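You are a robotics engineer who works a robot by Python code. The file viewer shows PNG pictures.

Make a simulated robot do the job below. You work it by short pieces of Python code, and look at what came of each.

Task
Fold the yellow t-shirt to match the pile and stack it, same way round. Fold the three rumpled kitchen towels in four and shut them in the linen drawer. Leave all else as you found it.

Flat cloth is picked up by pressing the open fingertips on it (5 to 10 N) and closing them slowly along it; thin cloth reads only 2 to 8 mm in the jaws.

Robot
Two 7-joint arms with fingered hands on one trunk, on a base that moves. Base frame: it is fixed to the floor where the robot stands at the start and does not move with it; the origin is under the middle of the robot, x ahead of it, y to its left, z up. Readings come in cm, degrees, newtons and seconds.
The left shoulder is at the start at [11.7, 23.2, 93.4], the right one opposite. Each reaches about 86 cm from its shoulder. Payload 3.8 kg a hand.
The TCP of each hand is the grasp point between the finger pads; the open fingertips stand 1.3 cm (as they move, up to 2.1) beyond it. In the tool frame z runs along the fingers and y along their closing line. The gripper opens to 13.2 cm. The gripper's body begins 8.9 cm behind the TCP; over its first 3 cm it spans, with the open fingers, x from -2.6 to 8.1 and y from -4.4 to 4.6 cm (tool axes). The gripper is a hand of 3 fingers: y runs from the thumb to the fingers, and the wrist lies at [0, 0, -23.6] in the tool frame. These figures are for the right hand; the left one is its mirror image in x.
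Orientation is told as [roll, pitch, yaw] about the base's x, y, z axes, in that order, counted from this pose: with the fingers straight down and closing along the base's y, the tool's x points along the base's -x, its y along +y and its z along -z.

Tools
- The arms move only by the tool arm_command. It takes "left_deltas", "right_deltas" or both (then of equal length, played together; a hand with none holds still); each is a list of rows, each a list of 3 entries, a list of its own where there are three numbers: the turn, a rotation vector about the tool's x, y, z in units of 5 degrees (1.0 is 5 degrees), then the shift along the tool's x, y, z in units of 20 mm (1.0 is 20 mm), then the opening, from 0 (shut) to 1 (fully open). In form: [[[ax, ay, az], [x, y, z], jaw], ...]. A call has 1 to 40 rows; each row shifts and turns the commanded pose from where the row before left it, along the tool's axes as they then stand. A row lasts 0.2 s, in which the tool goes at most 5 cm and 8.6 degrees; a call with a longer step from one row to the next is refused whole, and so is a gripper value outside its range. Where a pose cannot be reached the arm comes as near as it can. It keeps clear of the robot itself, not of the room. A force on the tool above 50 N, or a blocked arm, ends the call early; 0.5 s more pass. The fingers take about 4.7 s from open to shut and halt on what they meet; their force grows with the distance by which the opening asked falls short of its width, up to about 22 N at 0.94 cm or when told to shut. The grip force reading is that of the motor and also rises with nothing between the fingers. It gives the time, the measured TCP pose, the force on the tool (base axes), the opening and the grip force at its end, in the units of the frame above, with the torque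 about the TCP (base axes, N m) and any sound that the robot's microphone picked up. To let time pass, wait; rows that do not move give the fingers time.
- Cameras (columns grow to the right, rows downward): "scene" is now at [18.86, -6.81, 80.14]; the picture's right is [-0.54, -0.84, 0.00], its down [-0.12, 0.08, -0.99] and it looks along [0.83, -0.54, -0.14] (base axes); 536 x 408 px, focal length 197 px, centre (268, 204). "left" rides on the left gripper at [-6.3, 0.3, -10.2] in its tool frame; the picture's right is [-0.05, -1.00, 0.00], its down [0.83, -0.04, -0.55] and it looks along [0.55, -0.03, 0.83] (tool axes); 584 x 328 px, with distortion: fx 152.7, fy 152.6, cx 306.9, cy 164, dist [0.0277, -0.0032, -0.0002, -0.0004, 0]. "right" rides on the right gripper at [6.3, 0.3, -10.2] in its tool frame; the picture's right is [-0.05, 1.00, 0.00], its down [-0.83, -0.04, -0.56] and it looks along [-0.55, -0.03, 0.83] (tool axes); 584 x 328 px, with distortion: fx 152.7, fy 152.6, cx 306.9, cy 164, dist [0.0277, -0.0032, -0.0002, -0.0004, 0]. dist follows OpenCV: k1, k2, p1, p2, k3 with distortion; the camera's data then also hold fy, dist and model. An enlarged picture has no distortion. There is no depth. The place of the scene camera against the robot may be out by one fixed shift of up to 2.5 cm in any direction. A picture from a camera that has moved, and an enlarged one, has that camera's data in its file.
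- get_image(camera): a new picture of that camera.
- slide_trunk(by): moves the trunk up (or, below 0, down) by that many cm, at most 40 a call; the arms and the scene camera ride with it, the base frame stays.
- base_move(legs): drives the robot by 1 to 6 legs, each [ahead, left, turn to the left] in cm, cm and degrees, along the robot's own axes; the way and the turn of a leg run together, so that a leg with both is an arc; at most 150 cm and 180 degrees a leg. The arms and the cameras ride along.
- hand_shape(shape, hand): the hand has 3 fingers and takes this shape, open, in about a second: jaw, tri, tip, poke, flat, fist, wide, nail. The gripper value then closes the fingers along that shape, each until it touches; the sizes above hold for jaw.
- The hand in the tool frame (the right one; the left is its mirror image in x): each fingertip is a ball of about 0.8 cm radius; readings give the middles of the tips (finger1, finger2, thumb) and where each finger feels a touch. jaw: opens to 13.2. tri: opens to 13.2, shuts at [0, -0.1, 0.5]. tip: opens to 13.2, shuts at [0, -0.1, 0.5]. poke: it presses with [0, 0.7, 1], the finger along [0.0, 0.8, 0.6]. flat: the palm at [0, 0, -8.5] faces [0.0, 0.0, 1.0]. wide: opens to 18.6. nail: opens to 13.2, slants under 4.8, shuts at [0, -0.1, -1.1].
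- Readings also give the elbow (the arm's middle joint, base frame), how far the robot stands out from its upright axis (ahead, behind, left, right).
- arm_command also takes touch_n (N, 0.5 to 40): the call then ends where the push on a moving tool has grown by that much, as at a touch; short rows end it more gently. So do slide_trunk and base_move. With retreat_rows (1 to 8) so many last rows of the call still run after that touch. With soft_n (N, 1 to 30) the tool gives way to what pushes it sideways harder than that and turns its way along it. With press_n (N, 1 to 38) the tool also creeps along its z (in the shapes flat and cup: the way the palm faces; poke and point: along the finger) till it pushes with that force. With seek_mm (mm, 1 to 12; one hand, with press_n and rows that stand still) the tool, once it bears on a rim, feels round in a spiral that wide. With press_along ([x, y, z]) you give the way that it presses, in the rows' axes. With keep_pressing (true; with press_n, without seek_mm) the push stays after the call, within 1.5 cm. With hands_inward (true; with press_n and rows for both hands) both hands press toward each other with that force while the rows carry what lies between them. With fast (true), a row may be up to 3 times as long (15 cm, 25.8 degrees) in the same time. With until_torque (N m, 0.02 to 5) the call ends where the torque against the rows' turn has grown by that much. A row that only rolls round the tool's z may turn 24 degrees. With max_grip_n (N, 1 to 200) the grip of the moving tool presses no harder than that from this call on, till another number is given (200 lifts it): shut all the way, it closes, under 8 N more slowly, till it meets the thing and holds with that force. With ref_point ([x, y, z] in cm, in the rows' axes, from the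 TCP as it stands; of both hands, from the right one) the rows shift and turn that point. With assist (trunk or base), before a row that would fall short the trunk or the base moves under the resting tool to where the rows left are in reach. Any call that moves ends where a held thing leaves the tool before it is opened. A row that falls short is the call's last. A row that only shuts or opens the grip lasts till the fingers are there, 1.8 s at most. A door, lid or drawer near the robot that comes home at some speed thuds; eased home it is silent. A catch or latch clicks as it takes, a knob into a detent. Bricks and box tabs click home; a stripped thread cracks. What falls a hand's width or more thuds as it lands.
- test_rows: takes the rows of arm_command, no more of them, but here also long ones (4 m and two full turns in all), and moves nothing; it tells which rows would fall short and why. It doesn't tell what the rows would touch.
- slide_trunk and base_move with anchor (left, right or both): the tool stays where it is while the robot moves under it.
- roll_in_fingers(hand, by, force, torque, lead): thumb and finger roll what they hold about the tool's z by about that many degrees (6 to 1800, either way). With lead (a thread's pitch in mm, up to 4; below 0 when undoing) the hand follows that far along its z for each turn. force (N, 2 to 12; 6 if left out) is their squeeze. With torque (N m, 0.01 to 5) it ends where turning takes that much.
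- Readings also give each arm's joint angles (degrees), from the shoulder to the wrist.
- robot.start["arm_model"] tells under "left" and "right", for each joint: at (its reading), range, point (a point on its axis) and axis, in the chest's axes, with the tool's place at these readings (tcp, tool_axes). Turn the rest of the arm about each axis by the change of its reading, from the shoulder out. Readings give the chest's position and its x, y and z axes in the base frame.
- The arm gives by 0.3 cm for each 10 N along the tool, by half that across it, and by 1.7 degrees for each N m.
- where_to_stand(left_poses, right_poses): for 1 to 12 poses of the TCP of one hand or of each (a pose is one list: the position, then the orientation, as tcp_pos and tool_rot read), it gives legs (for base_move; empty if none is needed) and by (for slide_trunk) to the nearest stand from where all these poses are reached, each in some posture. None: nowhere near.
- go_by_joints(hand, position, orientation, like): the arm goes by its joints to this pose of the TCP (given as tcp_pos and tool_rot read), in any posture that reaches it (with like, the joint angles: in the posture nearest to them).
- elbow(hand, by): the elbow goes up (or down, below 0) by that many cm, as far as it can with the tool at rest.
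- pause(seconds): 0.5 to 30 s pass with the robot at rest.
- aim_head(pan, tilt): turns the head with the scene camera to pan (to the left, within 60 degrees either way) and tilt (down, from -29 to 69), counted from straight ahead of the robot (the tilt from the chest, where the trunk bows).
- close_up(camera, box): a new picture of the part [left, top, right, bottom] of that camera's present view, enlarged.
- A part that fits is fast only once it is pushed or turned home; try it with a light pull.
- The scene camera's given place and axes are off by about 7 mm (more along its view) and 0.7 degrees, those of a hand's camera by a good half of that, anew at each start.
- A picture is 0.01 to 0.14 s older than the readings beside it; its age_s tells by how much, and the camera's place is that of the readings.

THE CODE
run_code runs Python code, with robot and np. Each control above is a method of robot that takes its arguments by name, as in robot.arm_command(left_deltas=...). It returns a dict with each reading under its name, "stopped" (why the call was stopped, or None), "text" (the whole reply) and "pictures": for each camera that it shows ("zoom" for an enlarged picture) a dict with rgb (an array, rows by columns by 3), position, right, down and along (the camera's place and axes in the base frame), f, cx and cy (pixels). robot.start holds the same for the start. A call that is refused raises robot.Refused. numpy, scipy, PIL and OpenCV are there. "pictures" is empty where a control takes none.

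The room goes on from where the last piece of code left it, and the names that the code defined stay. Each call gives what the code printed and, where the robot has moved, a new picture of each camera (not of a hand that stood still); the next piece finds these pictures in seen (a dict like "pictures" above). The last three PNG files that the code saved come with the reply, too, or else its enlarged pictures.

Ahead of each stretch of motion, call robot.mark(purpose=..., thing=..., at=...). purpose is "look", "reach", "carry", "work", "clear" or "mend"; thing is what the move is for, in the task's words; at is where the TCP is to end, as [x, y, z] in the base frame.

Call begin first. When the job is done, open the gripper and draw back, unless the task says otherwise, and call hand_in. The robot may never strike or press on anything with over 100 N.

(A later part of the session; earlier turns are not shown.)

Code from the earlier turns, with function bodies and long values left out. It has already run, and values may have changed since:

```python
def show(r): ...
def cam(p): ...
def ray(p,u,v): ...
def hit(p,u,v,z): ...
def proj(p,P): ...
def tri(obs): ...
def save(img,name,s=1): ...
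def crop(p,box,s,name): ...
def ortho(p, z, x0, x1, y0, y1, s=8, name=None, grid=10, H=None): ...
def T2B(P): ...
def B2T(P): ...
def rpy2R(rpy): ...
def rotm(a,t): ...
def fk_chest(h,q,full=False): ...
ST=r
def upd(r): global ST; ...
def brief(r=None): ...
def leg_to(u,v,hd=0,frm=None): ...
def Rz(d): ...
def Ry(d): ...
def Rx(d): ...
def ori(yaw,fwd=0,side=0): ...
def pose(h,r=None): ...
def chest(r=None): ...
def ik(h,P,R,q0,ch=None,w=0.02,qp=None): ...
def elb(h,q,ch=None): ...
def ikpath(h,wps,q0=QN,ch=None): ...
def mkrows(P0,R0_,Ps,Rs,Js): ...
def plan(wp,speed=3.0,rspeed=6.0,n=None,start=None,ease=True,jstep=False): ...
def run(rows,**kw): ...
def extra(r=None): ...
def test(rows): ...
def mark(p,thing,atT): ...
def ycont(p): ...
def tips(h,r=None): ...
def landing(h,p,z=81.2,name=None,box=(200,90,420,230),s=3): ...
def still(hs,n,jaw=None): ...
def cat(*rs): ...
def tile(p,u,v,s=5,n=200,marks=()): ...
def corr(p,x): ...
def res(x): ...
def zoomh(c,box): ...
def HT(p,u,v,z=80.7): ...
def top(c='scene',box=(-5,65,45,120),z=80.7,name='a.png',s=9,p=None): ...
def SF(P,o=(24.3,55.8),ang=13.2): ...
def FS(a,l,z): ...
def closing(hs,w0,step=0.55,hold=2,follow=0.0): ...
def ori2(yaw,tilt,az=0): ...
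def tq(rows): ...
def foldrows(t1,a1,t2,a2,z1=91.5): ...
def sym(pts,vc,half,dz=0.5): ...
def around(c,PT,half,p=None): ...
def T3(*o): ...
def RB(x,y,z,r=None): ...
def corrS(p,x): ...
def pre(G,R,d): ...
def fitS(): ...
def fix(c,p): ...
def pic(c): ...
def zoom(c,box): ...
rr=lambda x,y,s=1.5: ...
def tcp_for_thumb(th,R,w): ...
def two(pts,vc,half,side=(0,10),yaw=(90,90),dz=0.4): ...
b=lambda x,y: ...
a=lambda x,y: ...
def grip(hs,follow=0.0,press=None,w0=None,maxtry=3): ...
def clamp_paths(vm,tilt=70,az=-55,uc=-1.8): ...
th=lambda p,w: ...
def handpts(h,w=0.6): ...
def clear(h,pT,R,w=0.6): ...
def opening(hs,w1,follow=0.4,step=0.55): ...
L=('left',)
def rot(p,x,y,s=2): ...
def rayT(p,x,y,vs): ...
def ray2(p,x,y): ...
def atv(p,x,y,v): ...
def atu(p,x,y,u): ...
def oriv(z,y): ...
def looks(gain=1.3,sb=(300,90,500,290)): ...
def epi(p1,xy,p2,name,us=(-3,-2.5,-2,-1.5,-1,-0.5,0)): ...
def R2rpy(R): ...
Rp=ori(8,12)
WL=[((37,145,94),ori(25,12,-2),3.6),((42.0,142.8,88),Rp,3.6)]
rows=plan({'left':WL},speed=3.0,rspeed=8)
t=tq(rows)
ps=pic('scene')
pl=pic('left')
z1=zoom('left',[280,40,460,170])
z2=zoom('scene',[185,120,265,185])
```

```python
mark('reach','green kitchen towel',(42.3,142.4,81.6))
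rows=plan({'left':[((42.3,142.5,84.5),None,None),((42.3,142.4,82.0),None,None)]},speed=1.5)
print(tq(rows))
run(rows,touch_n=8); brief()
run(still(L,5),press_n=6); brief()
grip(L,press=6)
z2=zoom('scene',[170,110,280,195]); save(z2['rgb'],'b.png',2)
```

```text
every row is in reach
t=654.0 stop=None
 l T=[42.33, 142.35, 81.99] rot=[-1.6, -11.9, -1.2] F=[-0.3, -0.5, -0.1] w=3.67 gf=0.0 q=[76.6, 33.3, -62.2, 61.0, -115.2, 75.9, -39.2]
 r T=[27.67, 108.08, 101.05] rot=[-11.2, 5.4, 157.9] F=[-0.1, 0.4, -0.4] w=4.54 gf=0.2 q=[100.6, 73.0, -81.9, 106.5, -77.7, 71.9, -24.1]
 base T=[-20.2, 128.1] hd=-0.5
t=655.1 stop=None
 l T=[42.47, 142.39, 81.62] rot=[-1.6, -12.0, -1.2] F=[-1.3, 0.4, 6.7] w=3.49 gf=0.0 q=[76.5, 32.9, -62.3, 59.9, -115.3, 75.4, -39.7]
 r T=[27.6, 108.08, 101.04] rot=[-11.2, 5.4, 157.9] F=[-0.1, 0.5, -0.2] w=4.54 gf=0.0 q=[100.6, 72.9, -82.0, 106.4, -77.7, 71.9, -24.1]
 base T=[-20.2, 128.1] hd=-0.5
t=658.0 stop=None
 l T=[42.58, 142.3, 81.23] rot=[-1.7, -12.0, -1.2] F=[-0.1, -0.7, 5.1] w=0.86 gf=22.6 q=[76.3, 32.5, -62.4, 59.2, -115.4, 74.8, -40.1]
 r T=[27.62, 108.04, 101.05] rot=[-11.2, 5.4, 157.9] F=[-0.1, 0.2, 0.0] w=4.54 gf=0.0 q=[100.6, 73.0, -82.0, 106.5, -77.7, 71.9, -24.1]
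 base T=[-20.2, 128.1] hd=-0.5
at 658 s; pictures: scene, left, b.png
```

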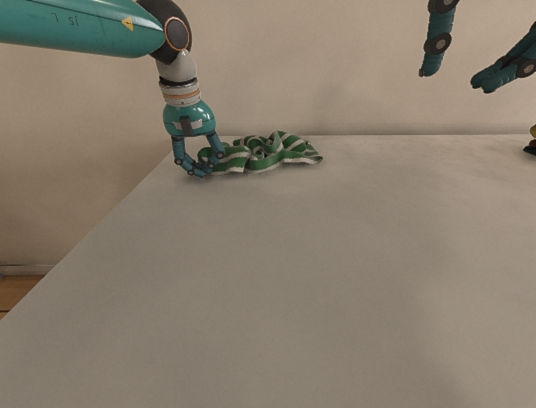

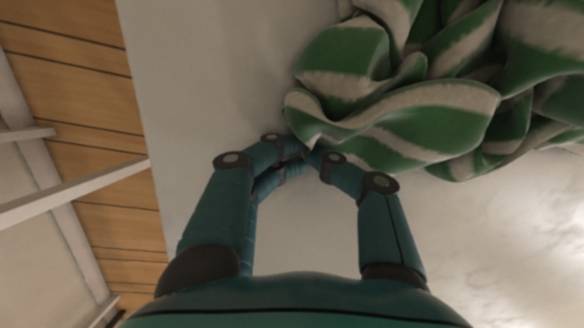

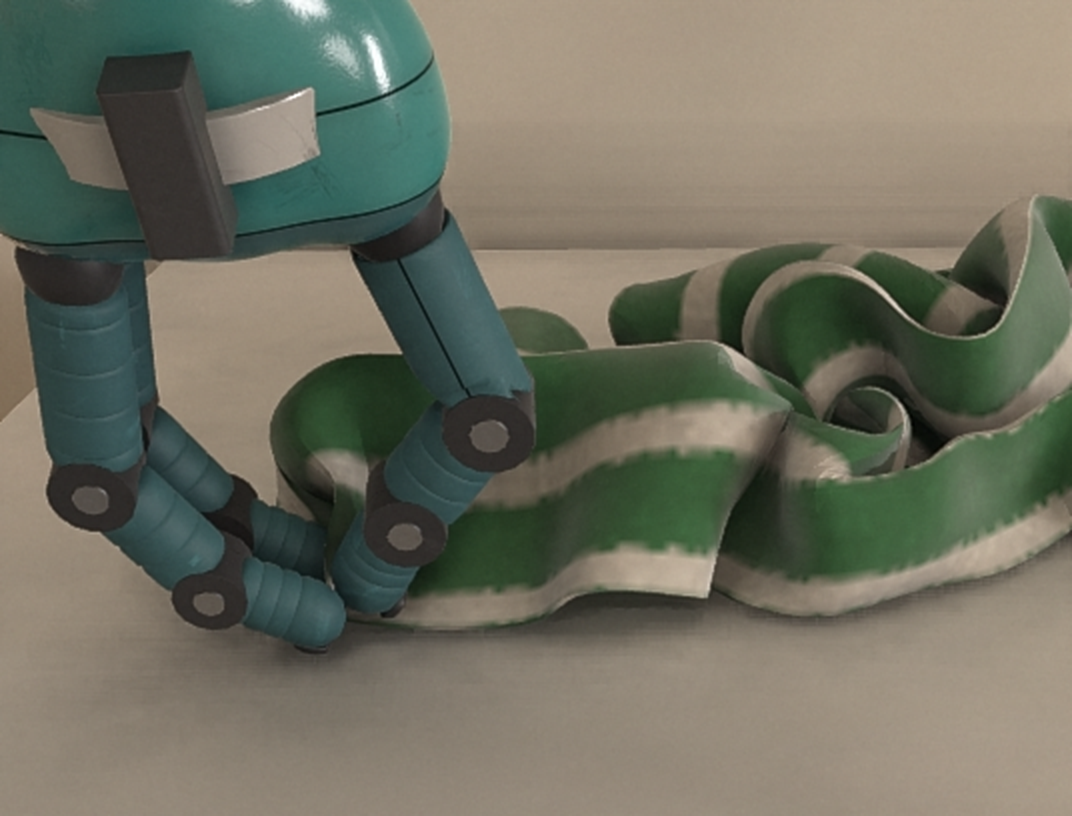

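```python
mark('work','green kitchen towel',(27,139,100))
rows=plan({'left':[((41.5,142.2,86),None,0),((34,141,95),None,0),((27,139,100),ori(0,15),0)]},speed=2.5)
print(tq(rows))
run(rows); brief()
ps=pic('scene'); pl=pic('left')
z2=zoom('scene',[130,40,350,205]); save(z2['rgb'],'b.png',2); save(pl['rgb'],'l.png',2)
```

```text
every row is in reach
t=661.1 stop=None
 l T=[26.97, 139.06, 99.74] rot=[0.3, -15.0, -9.1] F=[-0.1, -0.6, -0.6] w=0.47 gf=9.8 q=[84.0, 49.9, -55.4, 111.4, -105.1, 99.0, -13.9]
 r T=[27.66, 108.08, 101.06] rot=[-11.2, 5.4, 157.9] F=[0.0, 0.5, 0.0] w=4.54 gf=0.2 q=[100.7, 73.0, -81.9, 106.5, -77.7, 71.9, -24.1]
 base T=[-20.2, 128.1] hd=-0.5
at 661 s; pictures: scene, left, b.png, l.png
```

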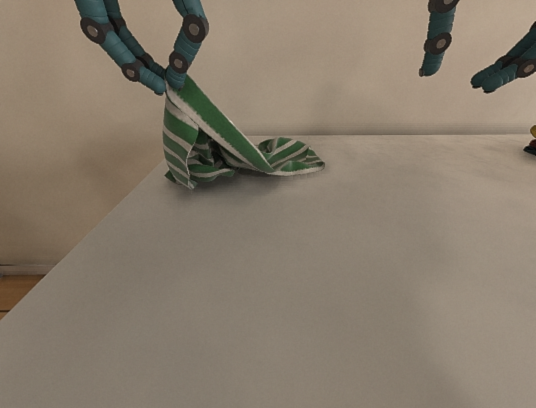

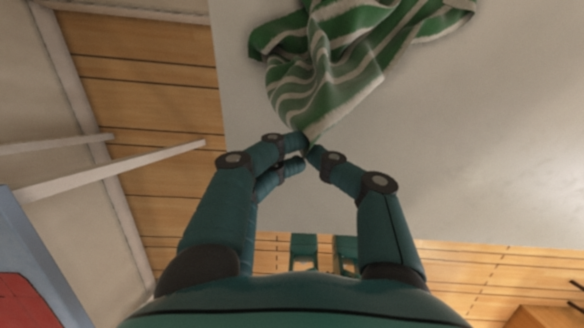

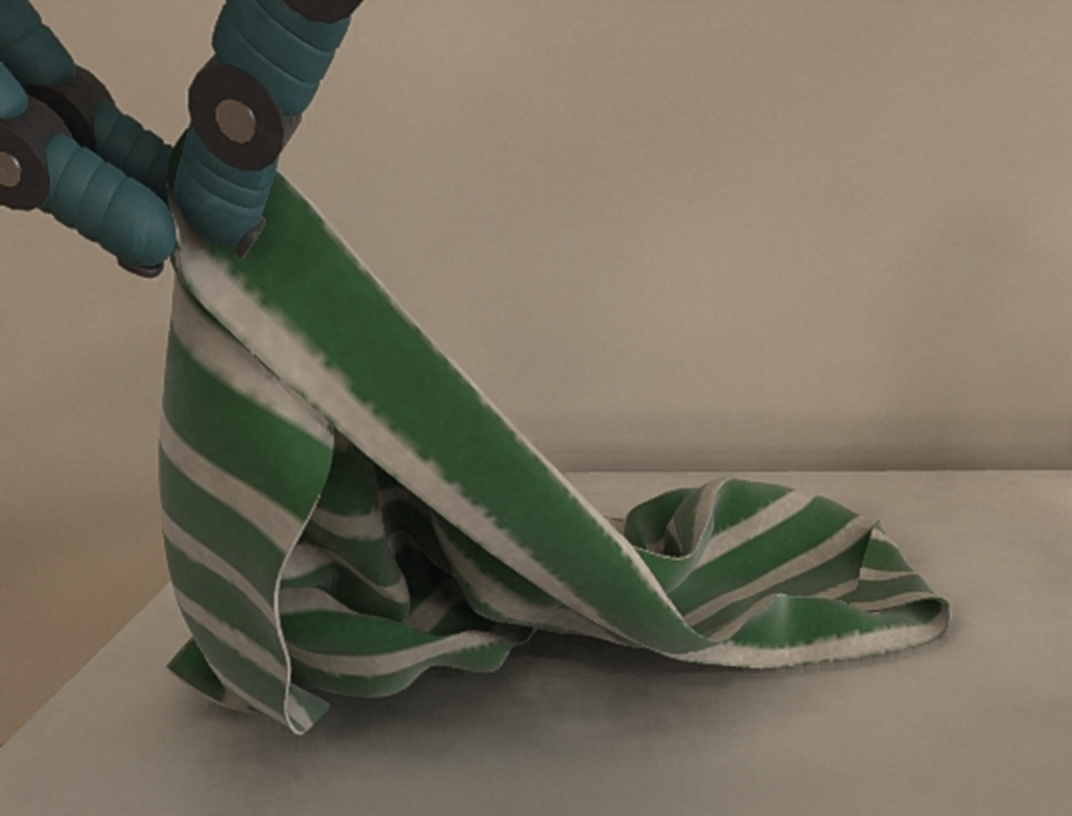

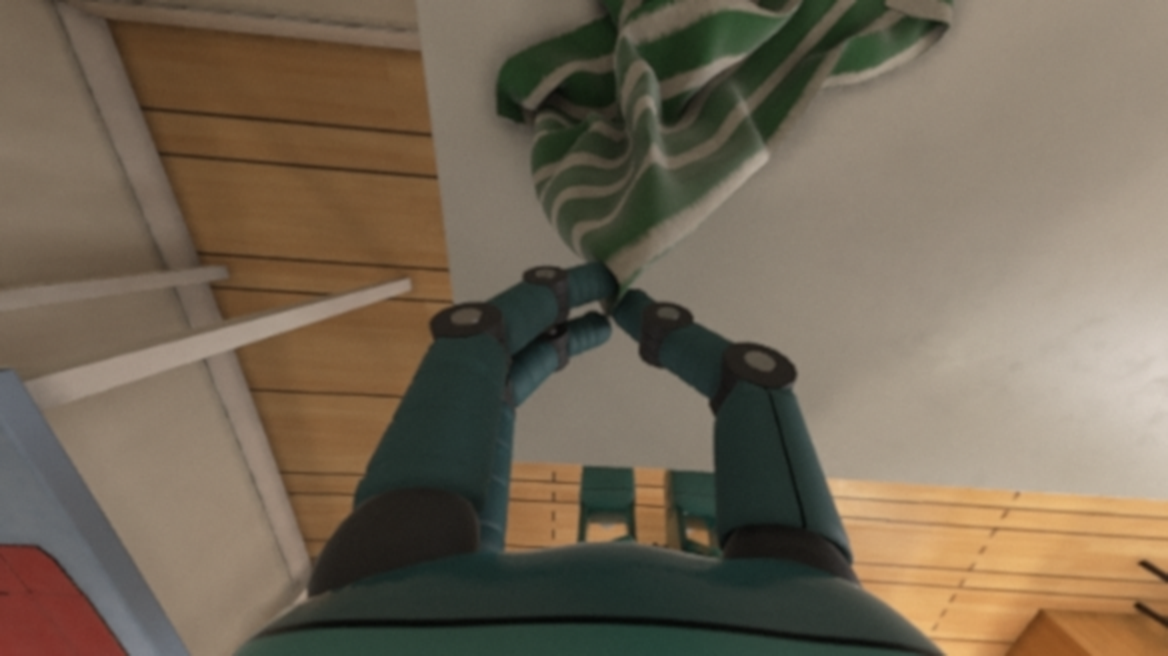

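```python
z1=zoom('left',[225,0,405,130]); z2=zoom('scene',[150,135,240,205])
save(z1['rgb'],'a.png',2); save(z2['rgb'],'b.png',2)
print(ST['text'][:1500])
```

```text
time_s: 661.1
left_tcp_pos: [92.96, 122.16, 99.74]
left_tool_rot: [0.3, -15.0, -9.1]
left_wrist_force: [-0.1, -0.6, -0.6]
left_wrist_torque: [0.09, -0.02, 0.05]
left_gripper_width: 0.47
left_gripper_force: 9.8
left_shape: tip
left_fingertips: [[-1.23, 0.74, 0.42], [1.19, 0.75, 0.39], [0.01, -0.62, 0.11]]
left_joint angles: [84.0, 49.9, -55.4, 111.4, -105.1, 99.0, -13.9]
left_elbow: [82.91, 152.0, 116.3]
right_tcp_pos: [88.68, 91.47, 101.06]
right_tool_rot: [-11.2, 5.4, 157.9]
right_wrist_force: [0.0, 0.5, 0.0]
right_wrist_torque: [-0.08, -0.01, 0.0]
right_gripper_width: 4.54
right_gripper_force: 0.2
right_shape: jaw
right_fingertips: [[1.14, 3.06, 0.47], [-1.26, 3.08, 0.5], [-0.05, -3.23, 0.4]]
right_joint angles: [100.7, 73.0, -81.9, 106.5, -77.7, 71.9, -24.1]
right_elbow: [61.7, 69.39, 126.4]
left joints allow a turn about the tool's z of: [160.0, -190.0]
trunk travel left (down, up): [-46.9, 1.3]
robot x, y, heading: [44.61, 118.89, -9.7]
stands out: [56.0, 28.0, 46.0, 54.0]
chest position: [43.82, 119.4, 117.34]
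chest axes: [[0.9685, -0.1694, -0.1826], [0.1723, 0.985, 0.0001], [0.1799, -0.0315, 0.9832]]
head pan, tilt: [0.0, 36.1]
at 662 s; pictures: a.png, b.png
```

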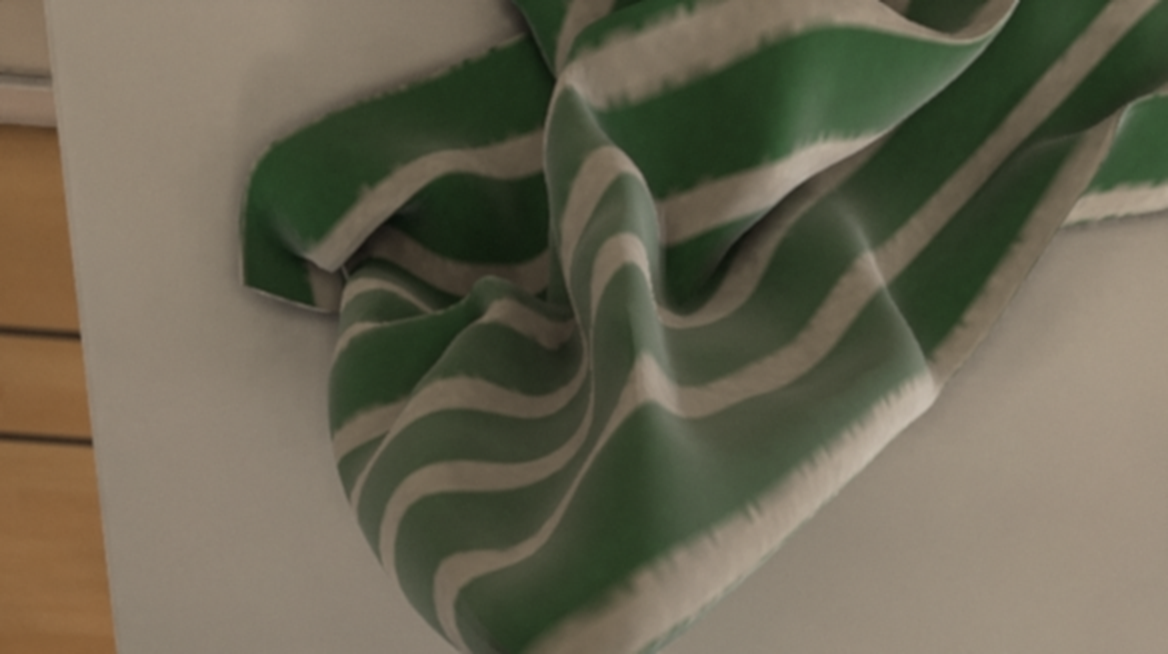

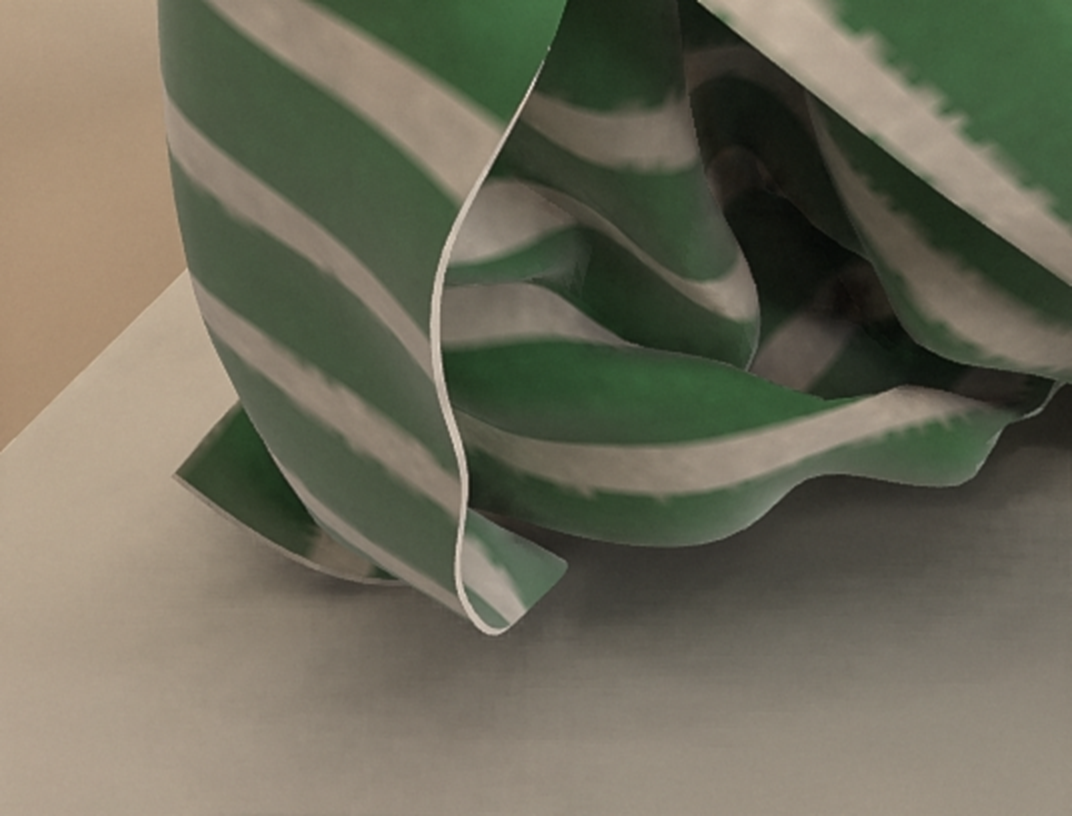

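```python
print('B',T3((z1,121.5,142.5),(z2,87.5,237.5)))
z3=zoom('scene',[140,55,260,150]); z4=zoom('left',[290,20,440,160])
pr=pic('right')
save(z3['rgb'],'a.png',2); save(z4['rgb'],'b.png',2); save(pr['rgb'],'c.png',2)
print(tips('left'))
```

```text
B (array([ 37.4, 149.4,  82.5]), [0.1, 0.1])
[[ 94.36 122.69  99.66]
 [ 92.04 123.07  99.06]
 [ 92.88 121.55  99.63]]
at 662 s; pictures: a.png, b.png, c.png
```

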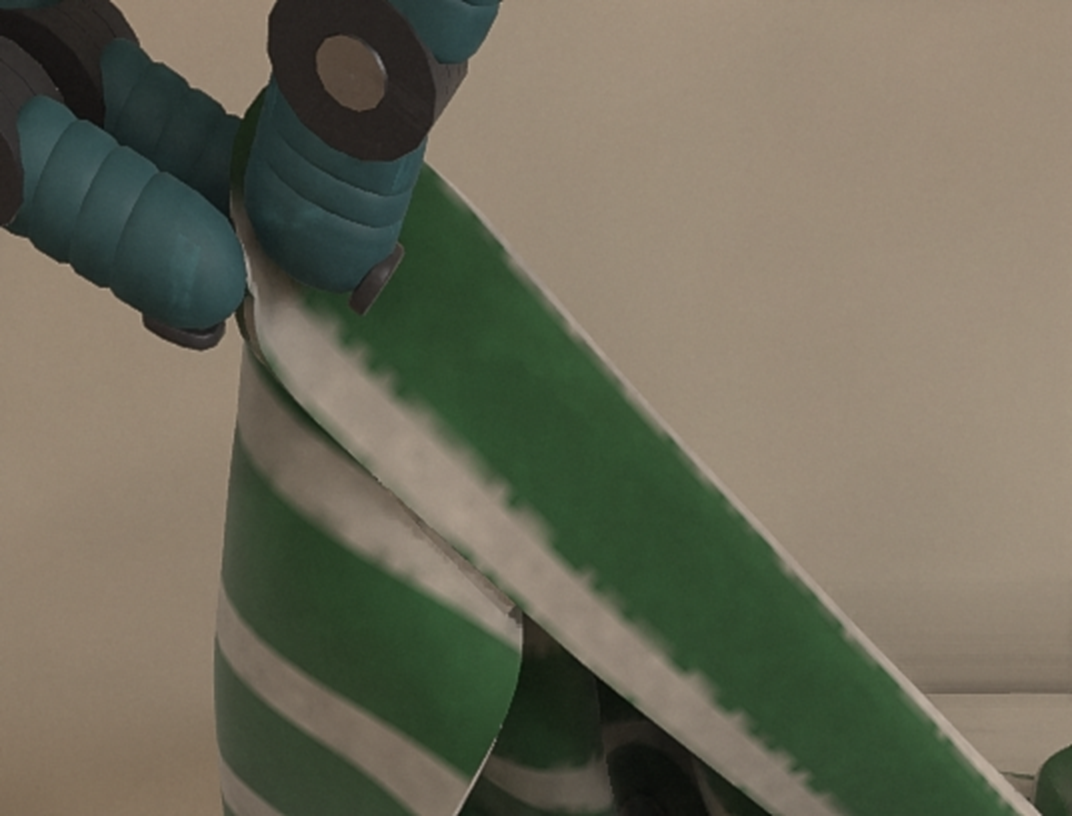

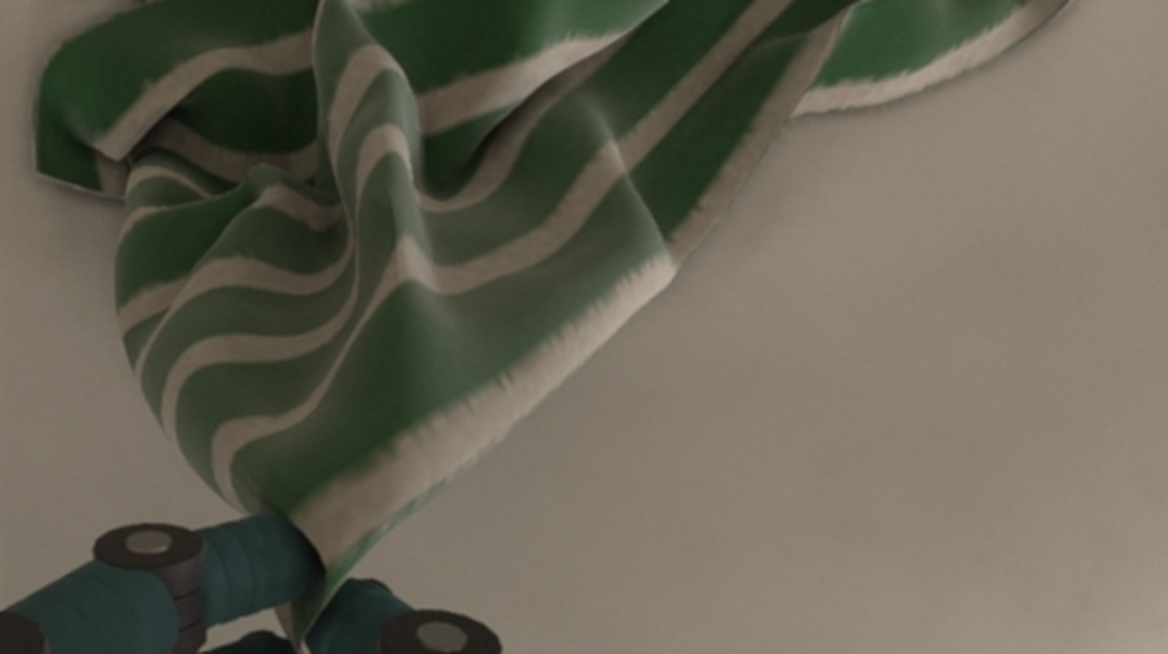

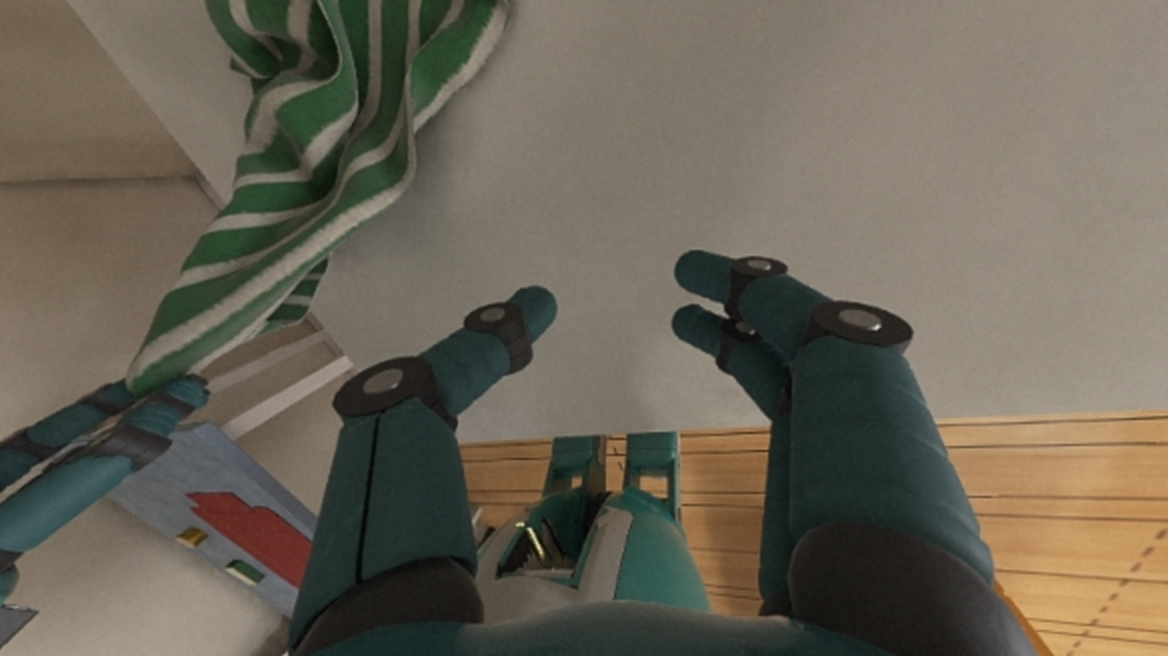

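```python
z5=zoom('right',[50,60,250,220]); z6=zoom('scene',[140,60,300,200])
save(z5['rgb'],'a.png',2); save(z6['rgb'],'b.png',2)
print('A',T3((z3,260,305),(z4,338,136)))
```

```text
A (array([ 32. , 135.7,  95.3]), [3.37, 3.37])
at 662 s; pictures: a.png, b.png
```

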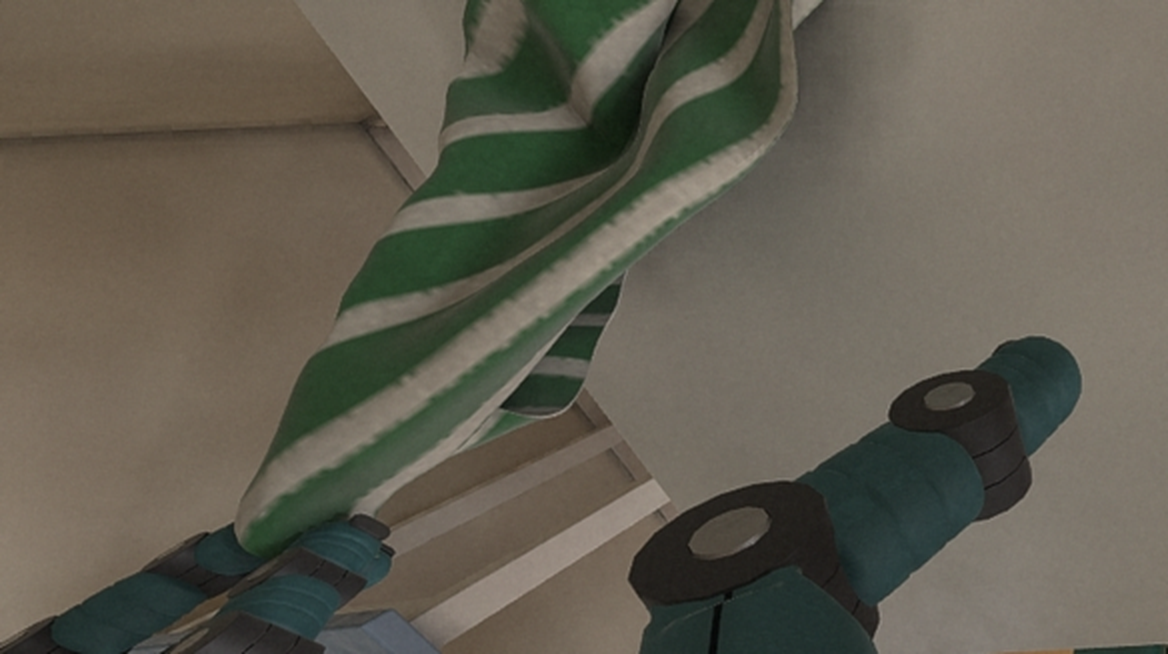

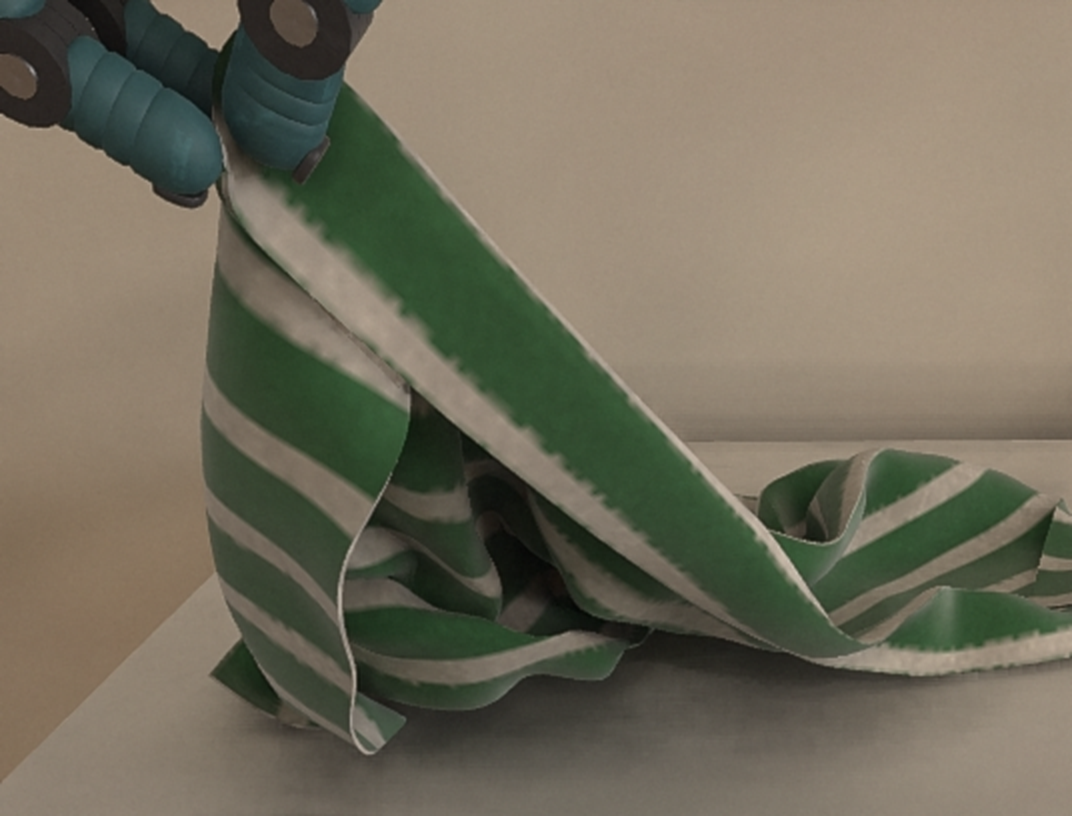

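```python
for n,a,b in [('A',(500,408),(408,385)),('s1',(565,410),(367,515)),('s1b',(548,414),(367,515)),('s2',(588,368),(343,612)),('s3',(608,320),(353,678))]:
    print(n,T3((z5,a[0]/2,a[1]/2),(z6,b[0]/2,b[1]/2)))
# main hem lower edge: search along epipolar
import itertools
hem5=[(390,510),(460,450),(500,405),(560,335),(625,270),(700,210),(760,160)]
def dense(pts,n=30): 
    pts=np.array(pts,float); return np.concatenate([np.linspace(pts[i],pts[i+1],n) for i in range(len(pts)-1)])
H5=dense(hem5,12)
for b in [(330,315),(410,385),(500,460),(600,545),(700,610)]:
    res=[T3((z5,a[0]/2,a[1]/2),(z6,b[0]/2,b[1]/2)) for a in H5]
    print(b,min(res,key=lambda r:r[1][0]))
```

```text
A (array([ 28.7, 137.8,  94.4]), [0.03, 0.03])
s1 (array([ 27.5, 138.9,  91.9]), [0.05, 0.05])
s1b (array([ 27.6, 139.1,  92.1]), [0.32, 0.32])
s2 (array([ 28.6, 140.5,  89.1]), [0.12, 0.12])
s3 (array([ 30.2, 141.5,  86.4]), [0.16, 0.16])
(330, 315) (array([ 27.6, 138.7,  96. ]), [0.04, 0.04])
(410, 385) (array([ 28.7, 137.7,  94.4]), [0.03, 0.03])
(500, 460) (array([ 30.3, 136.4,  92.2]), [0.05, 0.05])
(600, 545) (array([ 32.1, 134.6,  89.3]), [0.0, 0.0])
(700, 610) (array([ 33.6, 132.1,  86.8]), [0.02, 0.02])
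at 662 s; pictures: none, as the robot has not moved
```

```python
mark('work','green kitchen towel',(15,126,89))
rows=plan({'left':[((21,133,96),ori(25,5),0),((15,126,89),ori(48,-3,3),0)]},speed=2.0)
t=tq(rows); print(t)
if t.startswith('every'):
    run(rows); brief()
    ps=pic('scene'); pl=pic('left')
    z2=zoom('scene',[130,100,370,280]); save(z2['rgb'],'b.png',2); save(pl['rgb'],'l.png',2)
```

```text
every row is in reach
t=664.6 stop=None
 l T=[15.06, 125.95, 89.0] rot=[4.0, 0.0, 38.6] F=[0.0, -0.1, -0.7] w=0.47 gf=10.1 q=[83.6, 25.9, -68.2, 103.4, -99.9, 97.6, 51.0]
 r T=[27.65, 108.1, 101.07] rot=[-11.2, 5.4, 157.9] F=[-0.3, 0.2, -0.1] w=4.54 gf=0.1 q=[100.7, 73.0, -81.9, 106.5, -77.7, 72.0, -24.1]
 base T=[-20.2, 128.1] hd=-0.5
at 665 s; pictures: scene, left, b.png, l.png
```

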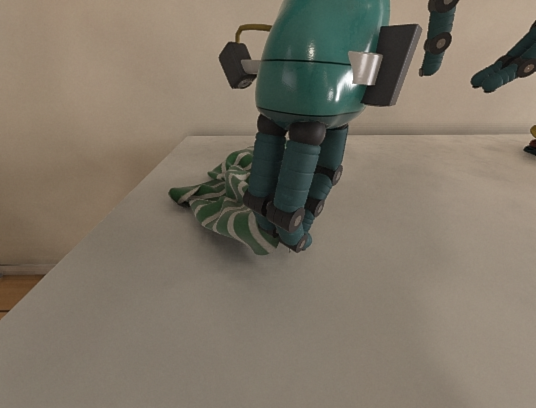

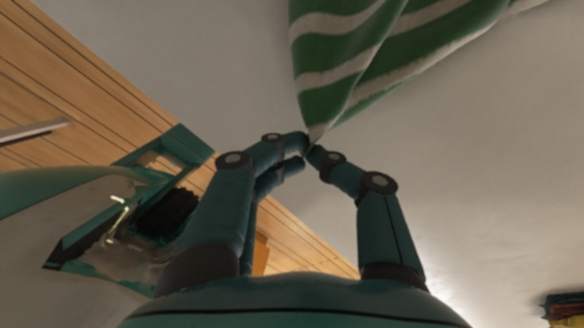

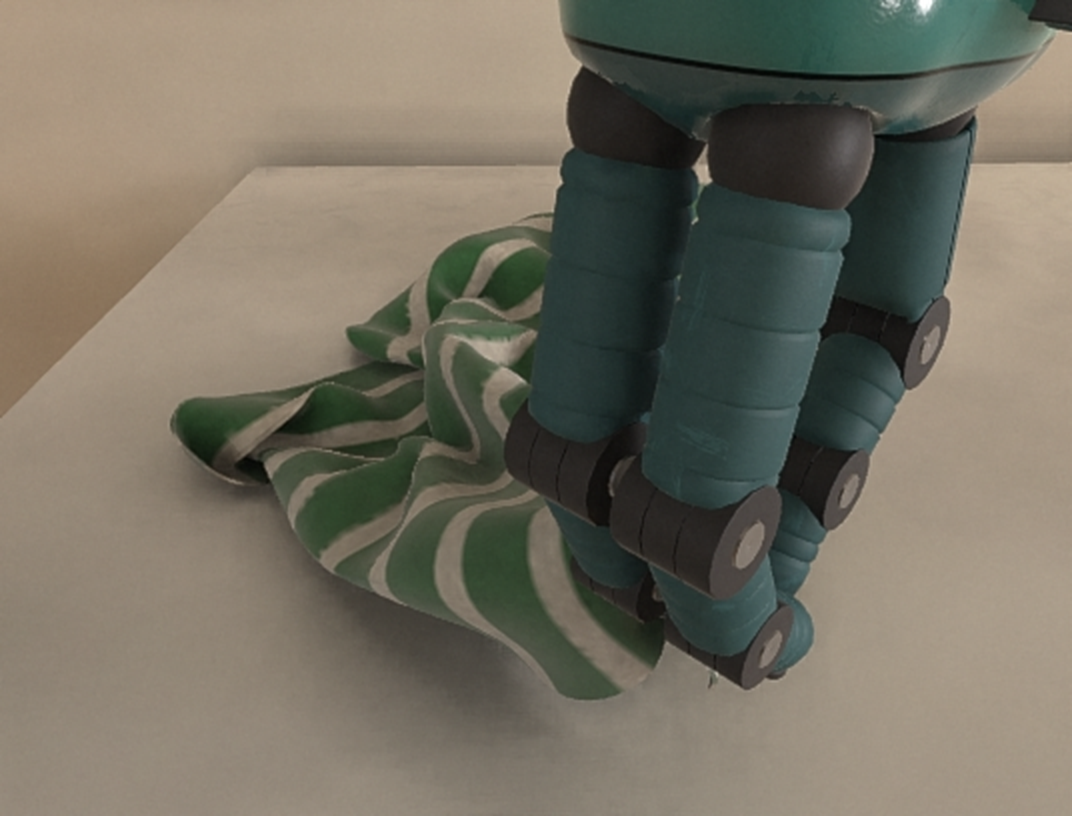

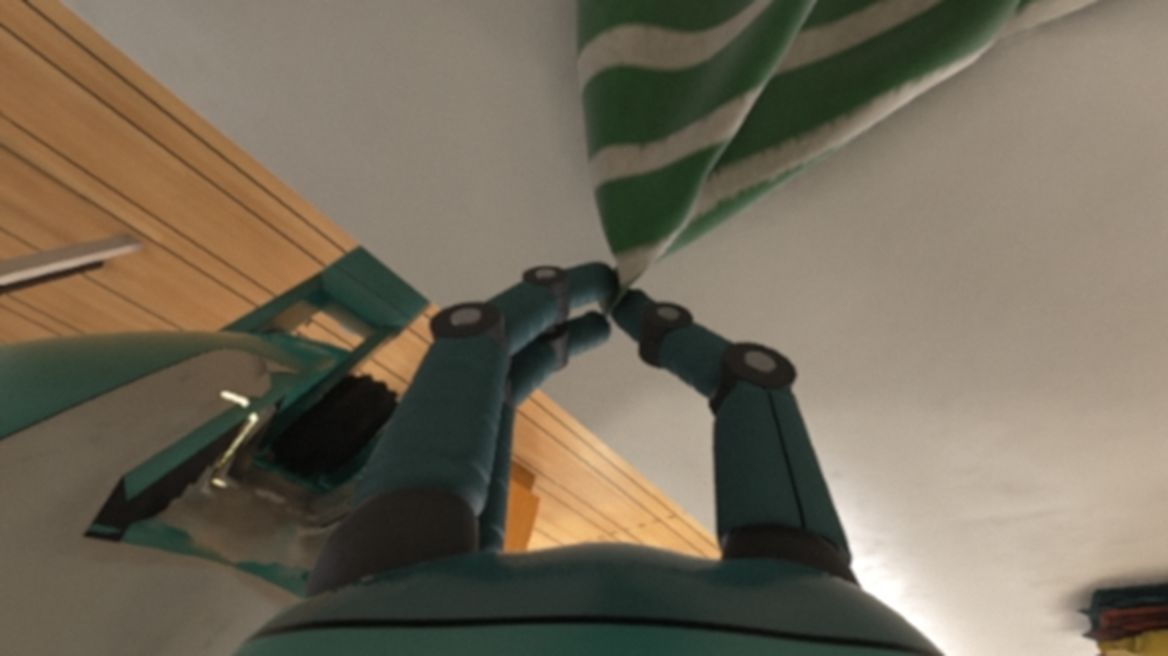

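```python
pr=pic('right')
print(proj(pr,np.array([T2B((17,127,86))])))
z5=zoom('right',[20,110,260,300]); z6=zoom('scene',[210,190,320,275])
save(z5['rgb'],'a.png',2); save(z6['rgb'],'b.png',2); save(pr['rgb'],'c.png',2)
```

```text
[[250.3  182.68]]
at 665 s; pictures: a.png, b.png, c.png
```

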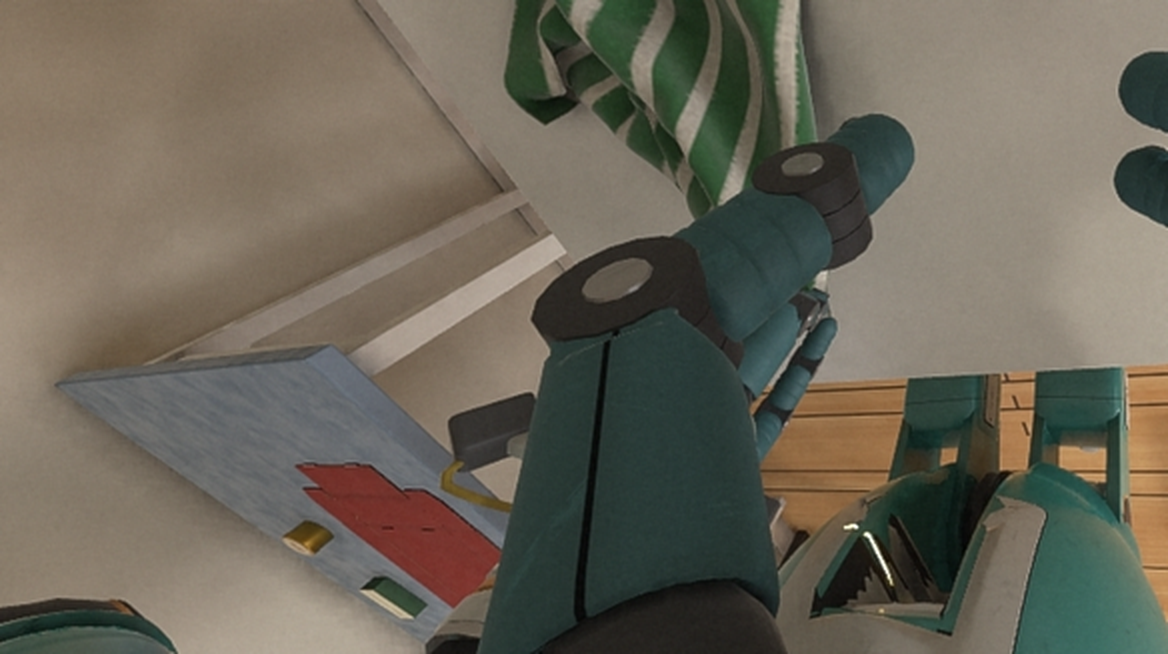

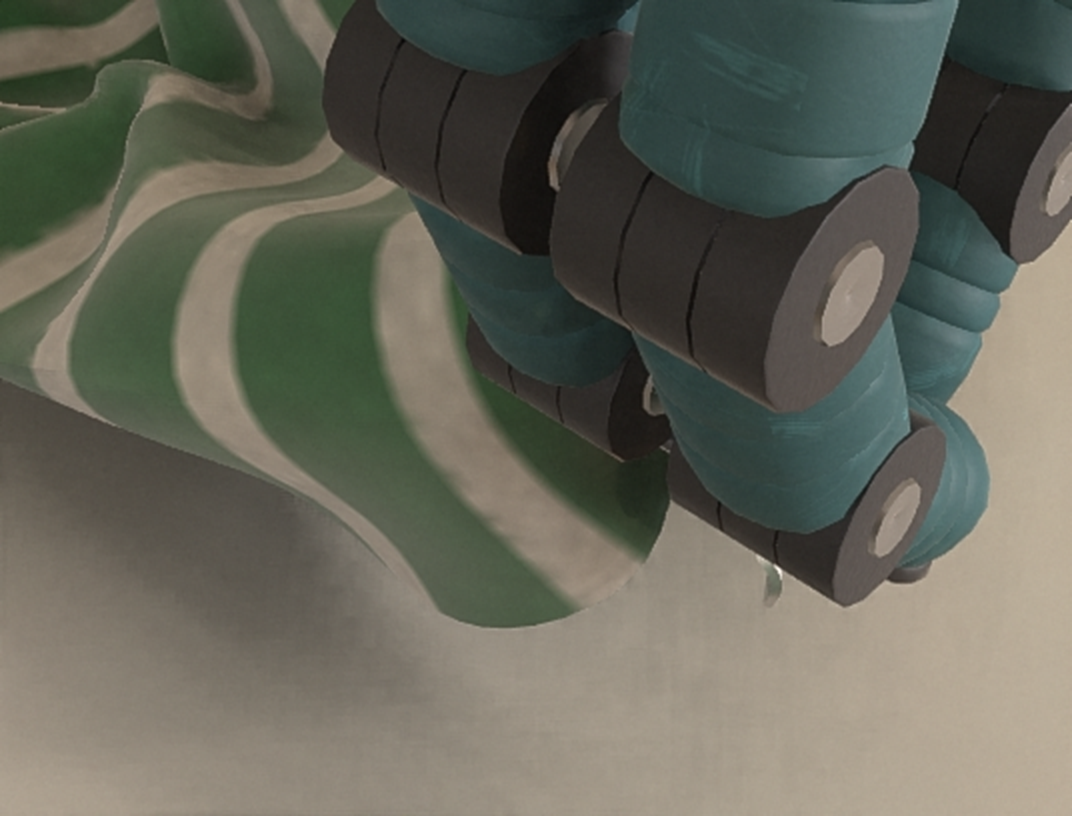

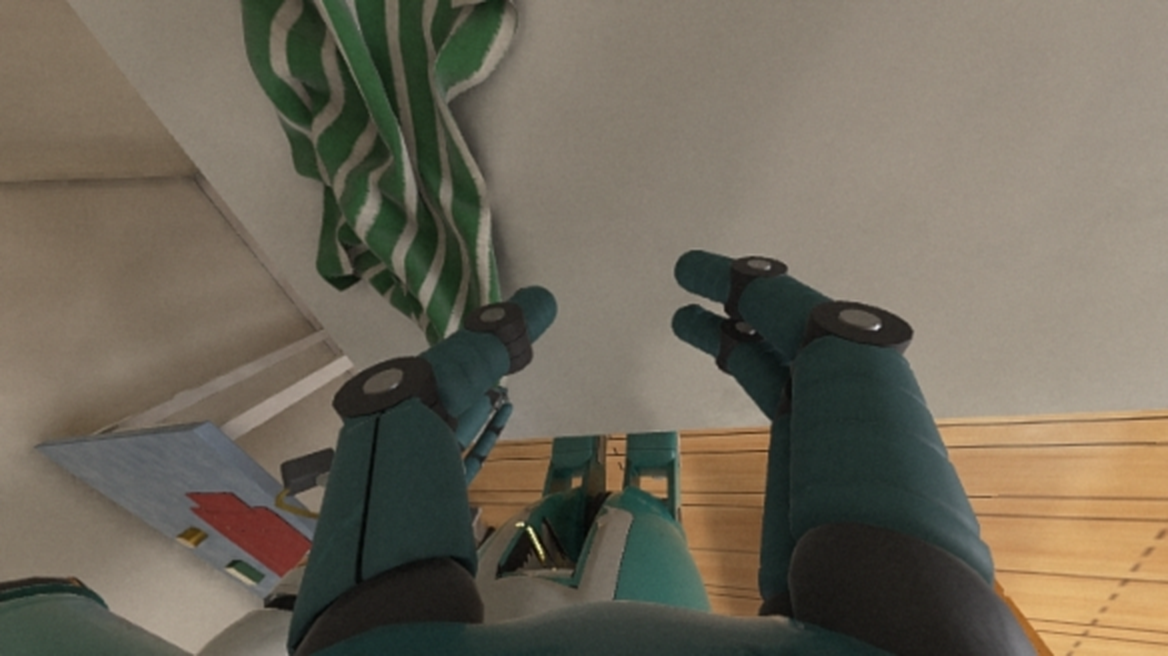

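```python
print(HT(z2,85,212,82.5), HT(z6,250,313,84.5), HT(z6,250,313,85.5))
mark('work','green kitchen towel',(20.5,117.5,82.6))
rows=plan({'left':[((14.6,125,86.3),ori(50,-3,3),0),((17.2,121.5,84.2),ori(55,-5,4),0),((20.5,117.5,82.8),ori(60,-8,5),0)],
           'right':[((21,104,101),ori(172,10,10),None),((14,102,99),ori(176,13,10),None),((10,101,97),ori(180,15,10),None)]},speed=2.0)
t=tq(rows); print(t)
if t.startswith('every'):
    run(rows); brief()
    ps=pic('scene'); pr=pic('right')
    z2=zoom('scene',[150,120,390,300]); save(z2['rgb'],'b.png',2); save(pr['rgb'],'c.png',2)
```

```text
[ 30.86 146.07  82.5 ] [ 15.78 129.44  84.5 ] [ 14.96 129.41  85.5 ]
right hand would fall short: row 11, 12 (row 11: joint 4 at its end (1 is at the shoulder); short by 0.6 cm and 1.0 degrees; another posture of the ar
at 665 s; pictures: scene
```

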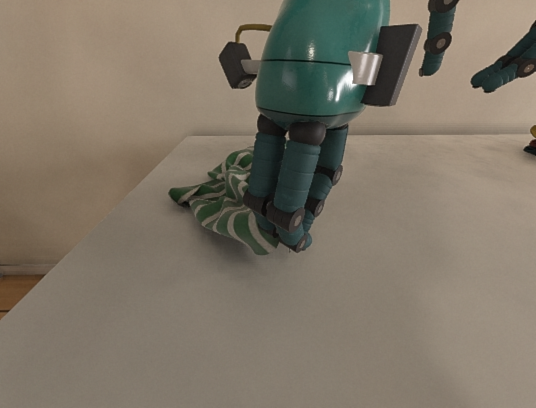

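```python
rows=plan({'left':[((14.6,125,86.3),ori(50,-3,3),0),((17.2,121.5,84.2),ori(55,-5,4),0),((20.5,117.5,82.8),ori(60,-8,5),0)],
           'right':[((22,104,100),ori(172,8,10),None),((16,102,97),ori(176,8,10),None),((12.5,101.5,94),ori(180,8,12),None)]},speed=2.0)
t=tq(rows); print(t)
if t.startswith('every'):
    run(rows); brief()
    ps=pic('scene'); pr=pic('right')
    z2=zoom('scene',[150,120,390,300]); save(z2['rgb'],'b.png',2); save(pr['rgb'],'c.png',2)
```

```text
every row is in reach
t=667.4 stop=None
 l T=[20.5, 117.55, 82.77] rot=[9.5, -0.4, 51.1] F=[-0.2, -0.2, -0.5] w=0.47 gf=9.7 q=[86.2, 5.5, -71.3, 63.4, -101.1, 93.2, 44.8]
 r T=[12.48, 101.53, 93.96] rot=[-12.2, 7.8, 169.8] F=[-0.1, 0.2, 0.0] w=4.54 gf=0.2 q=[85.9, 99.4, -83.7, 138.5, -88.2, 57.4, -32.7]
 base T=[-20.2, 128.1] hd=-0.5
at 667 s; pictures: scene, right, left, b.png, c.png
```

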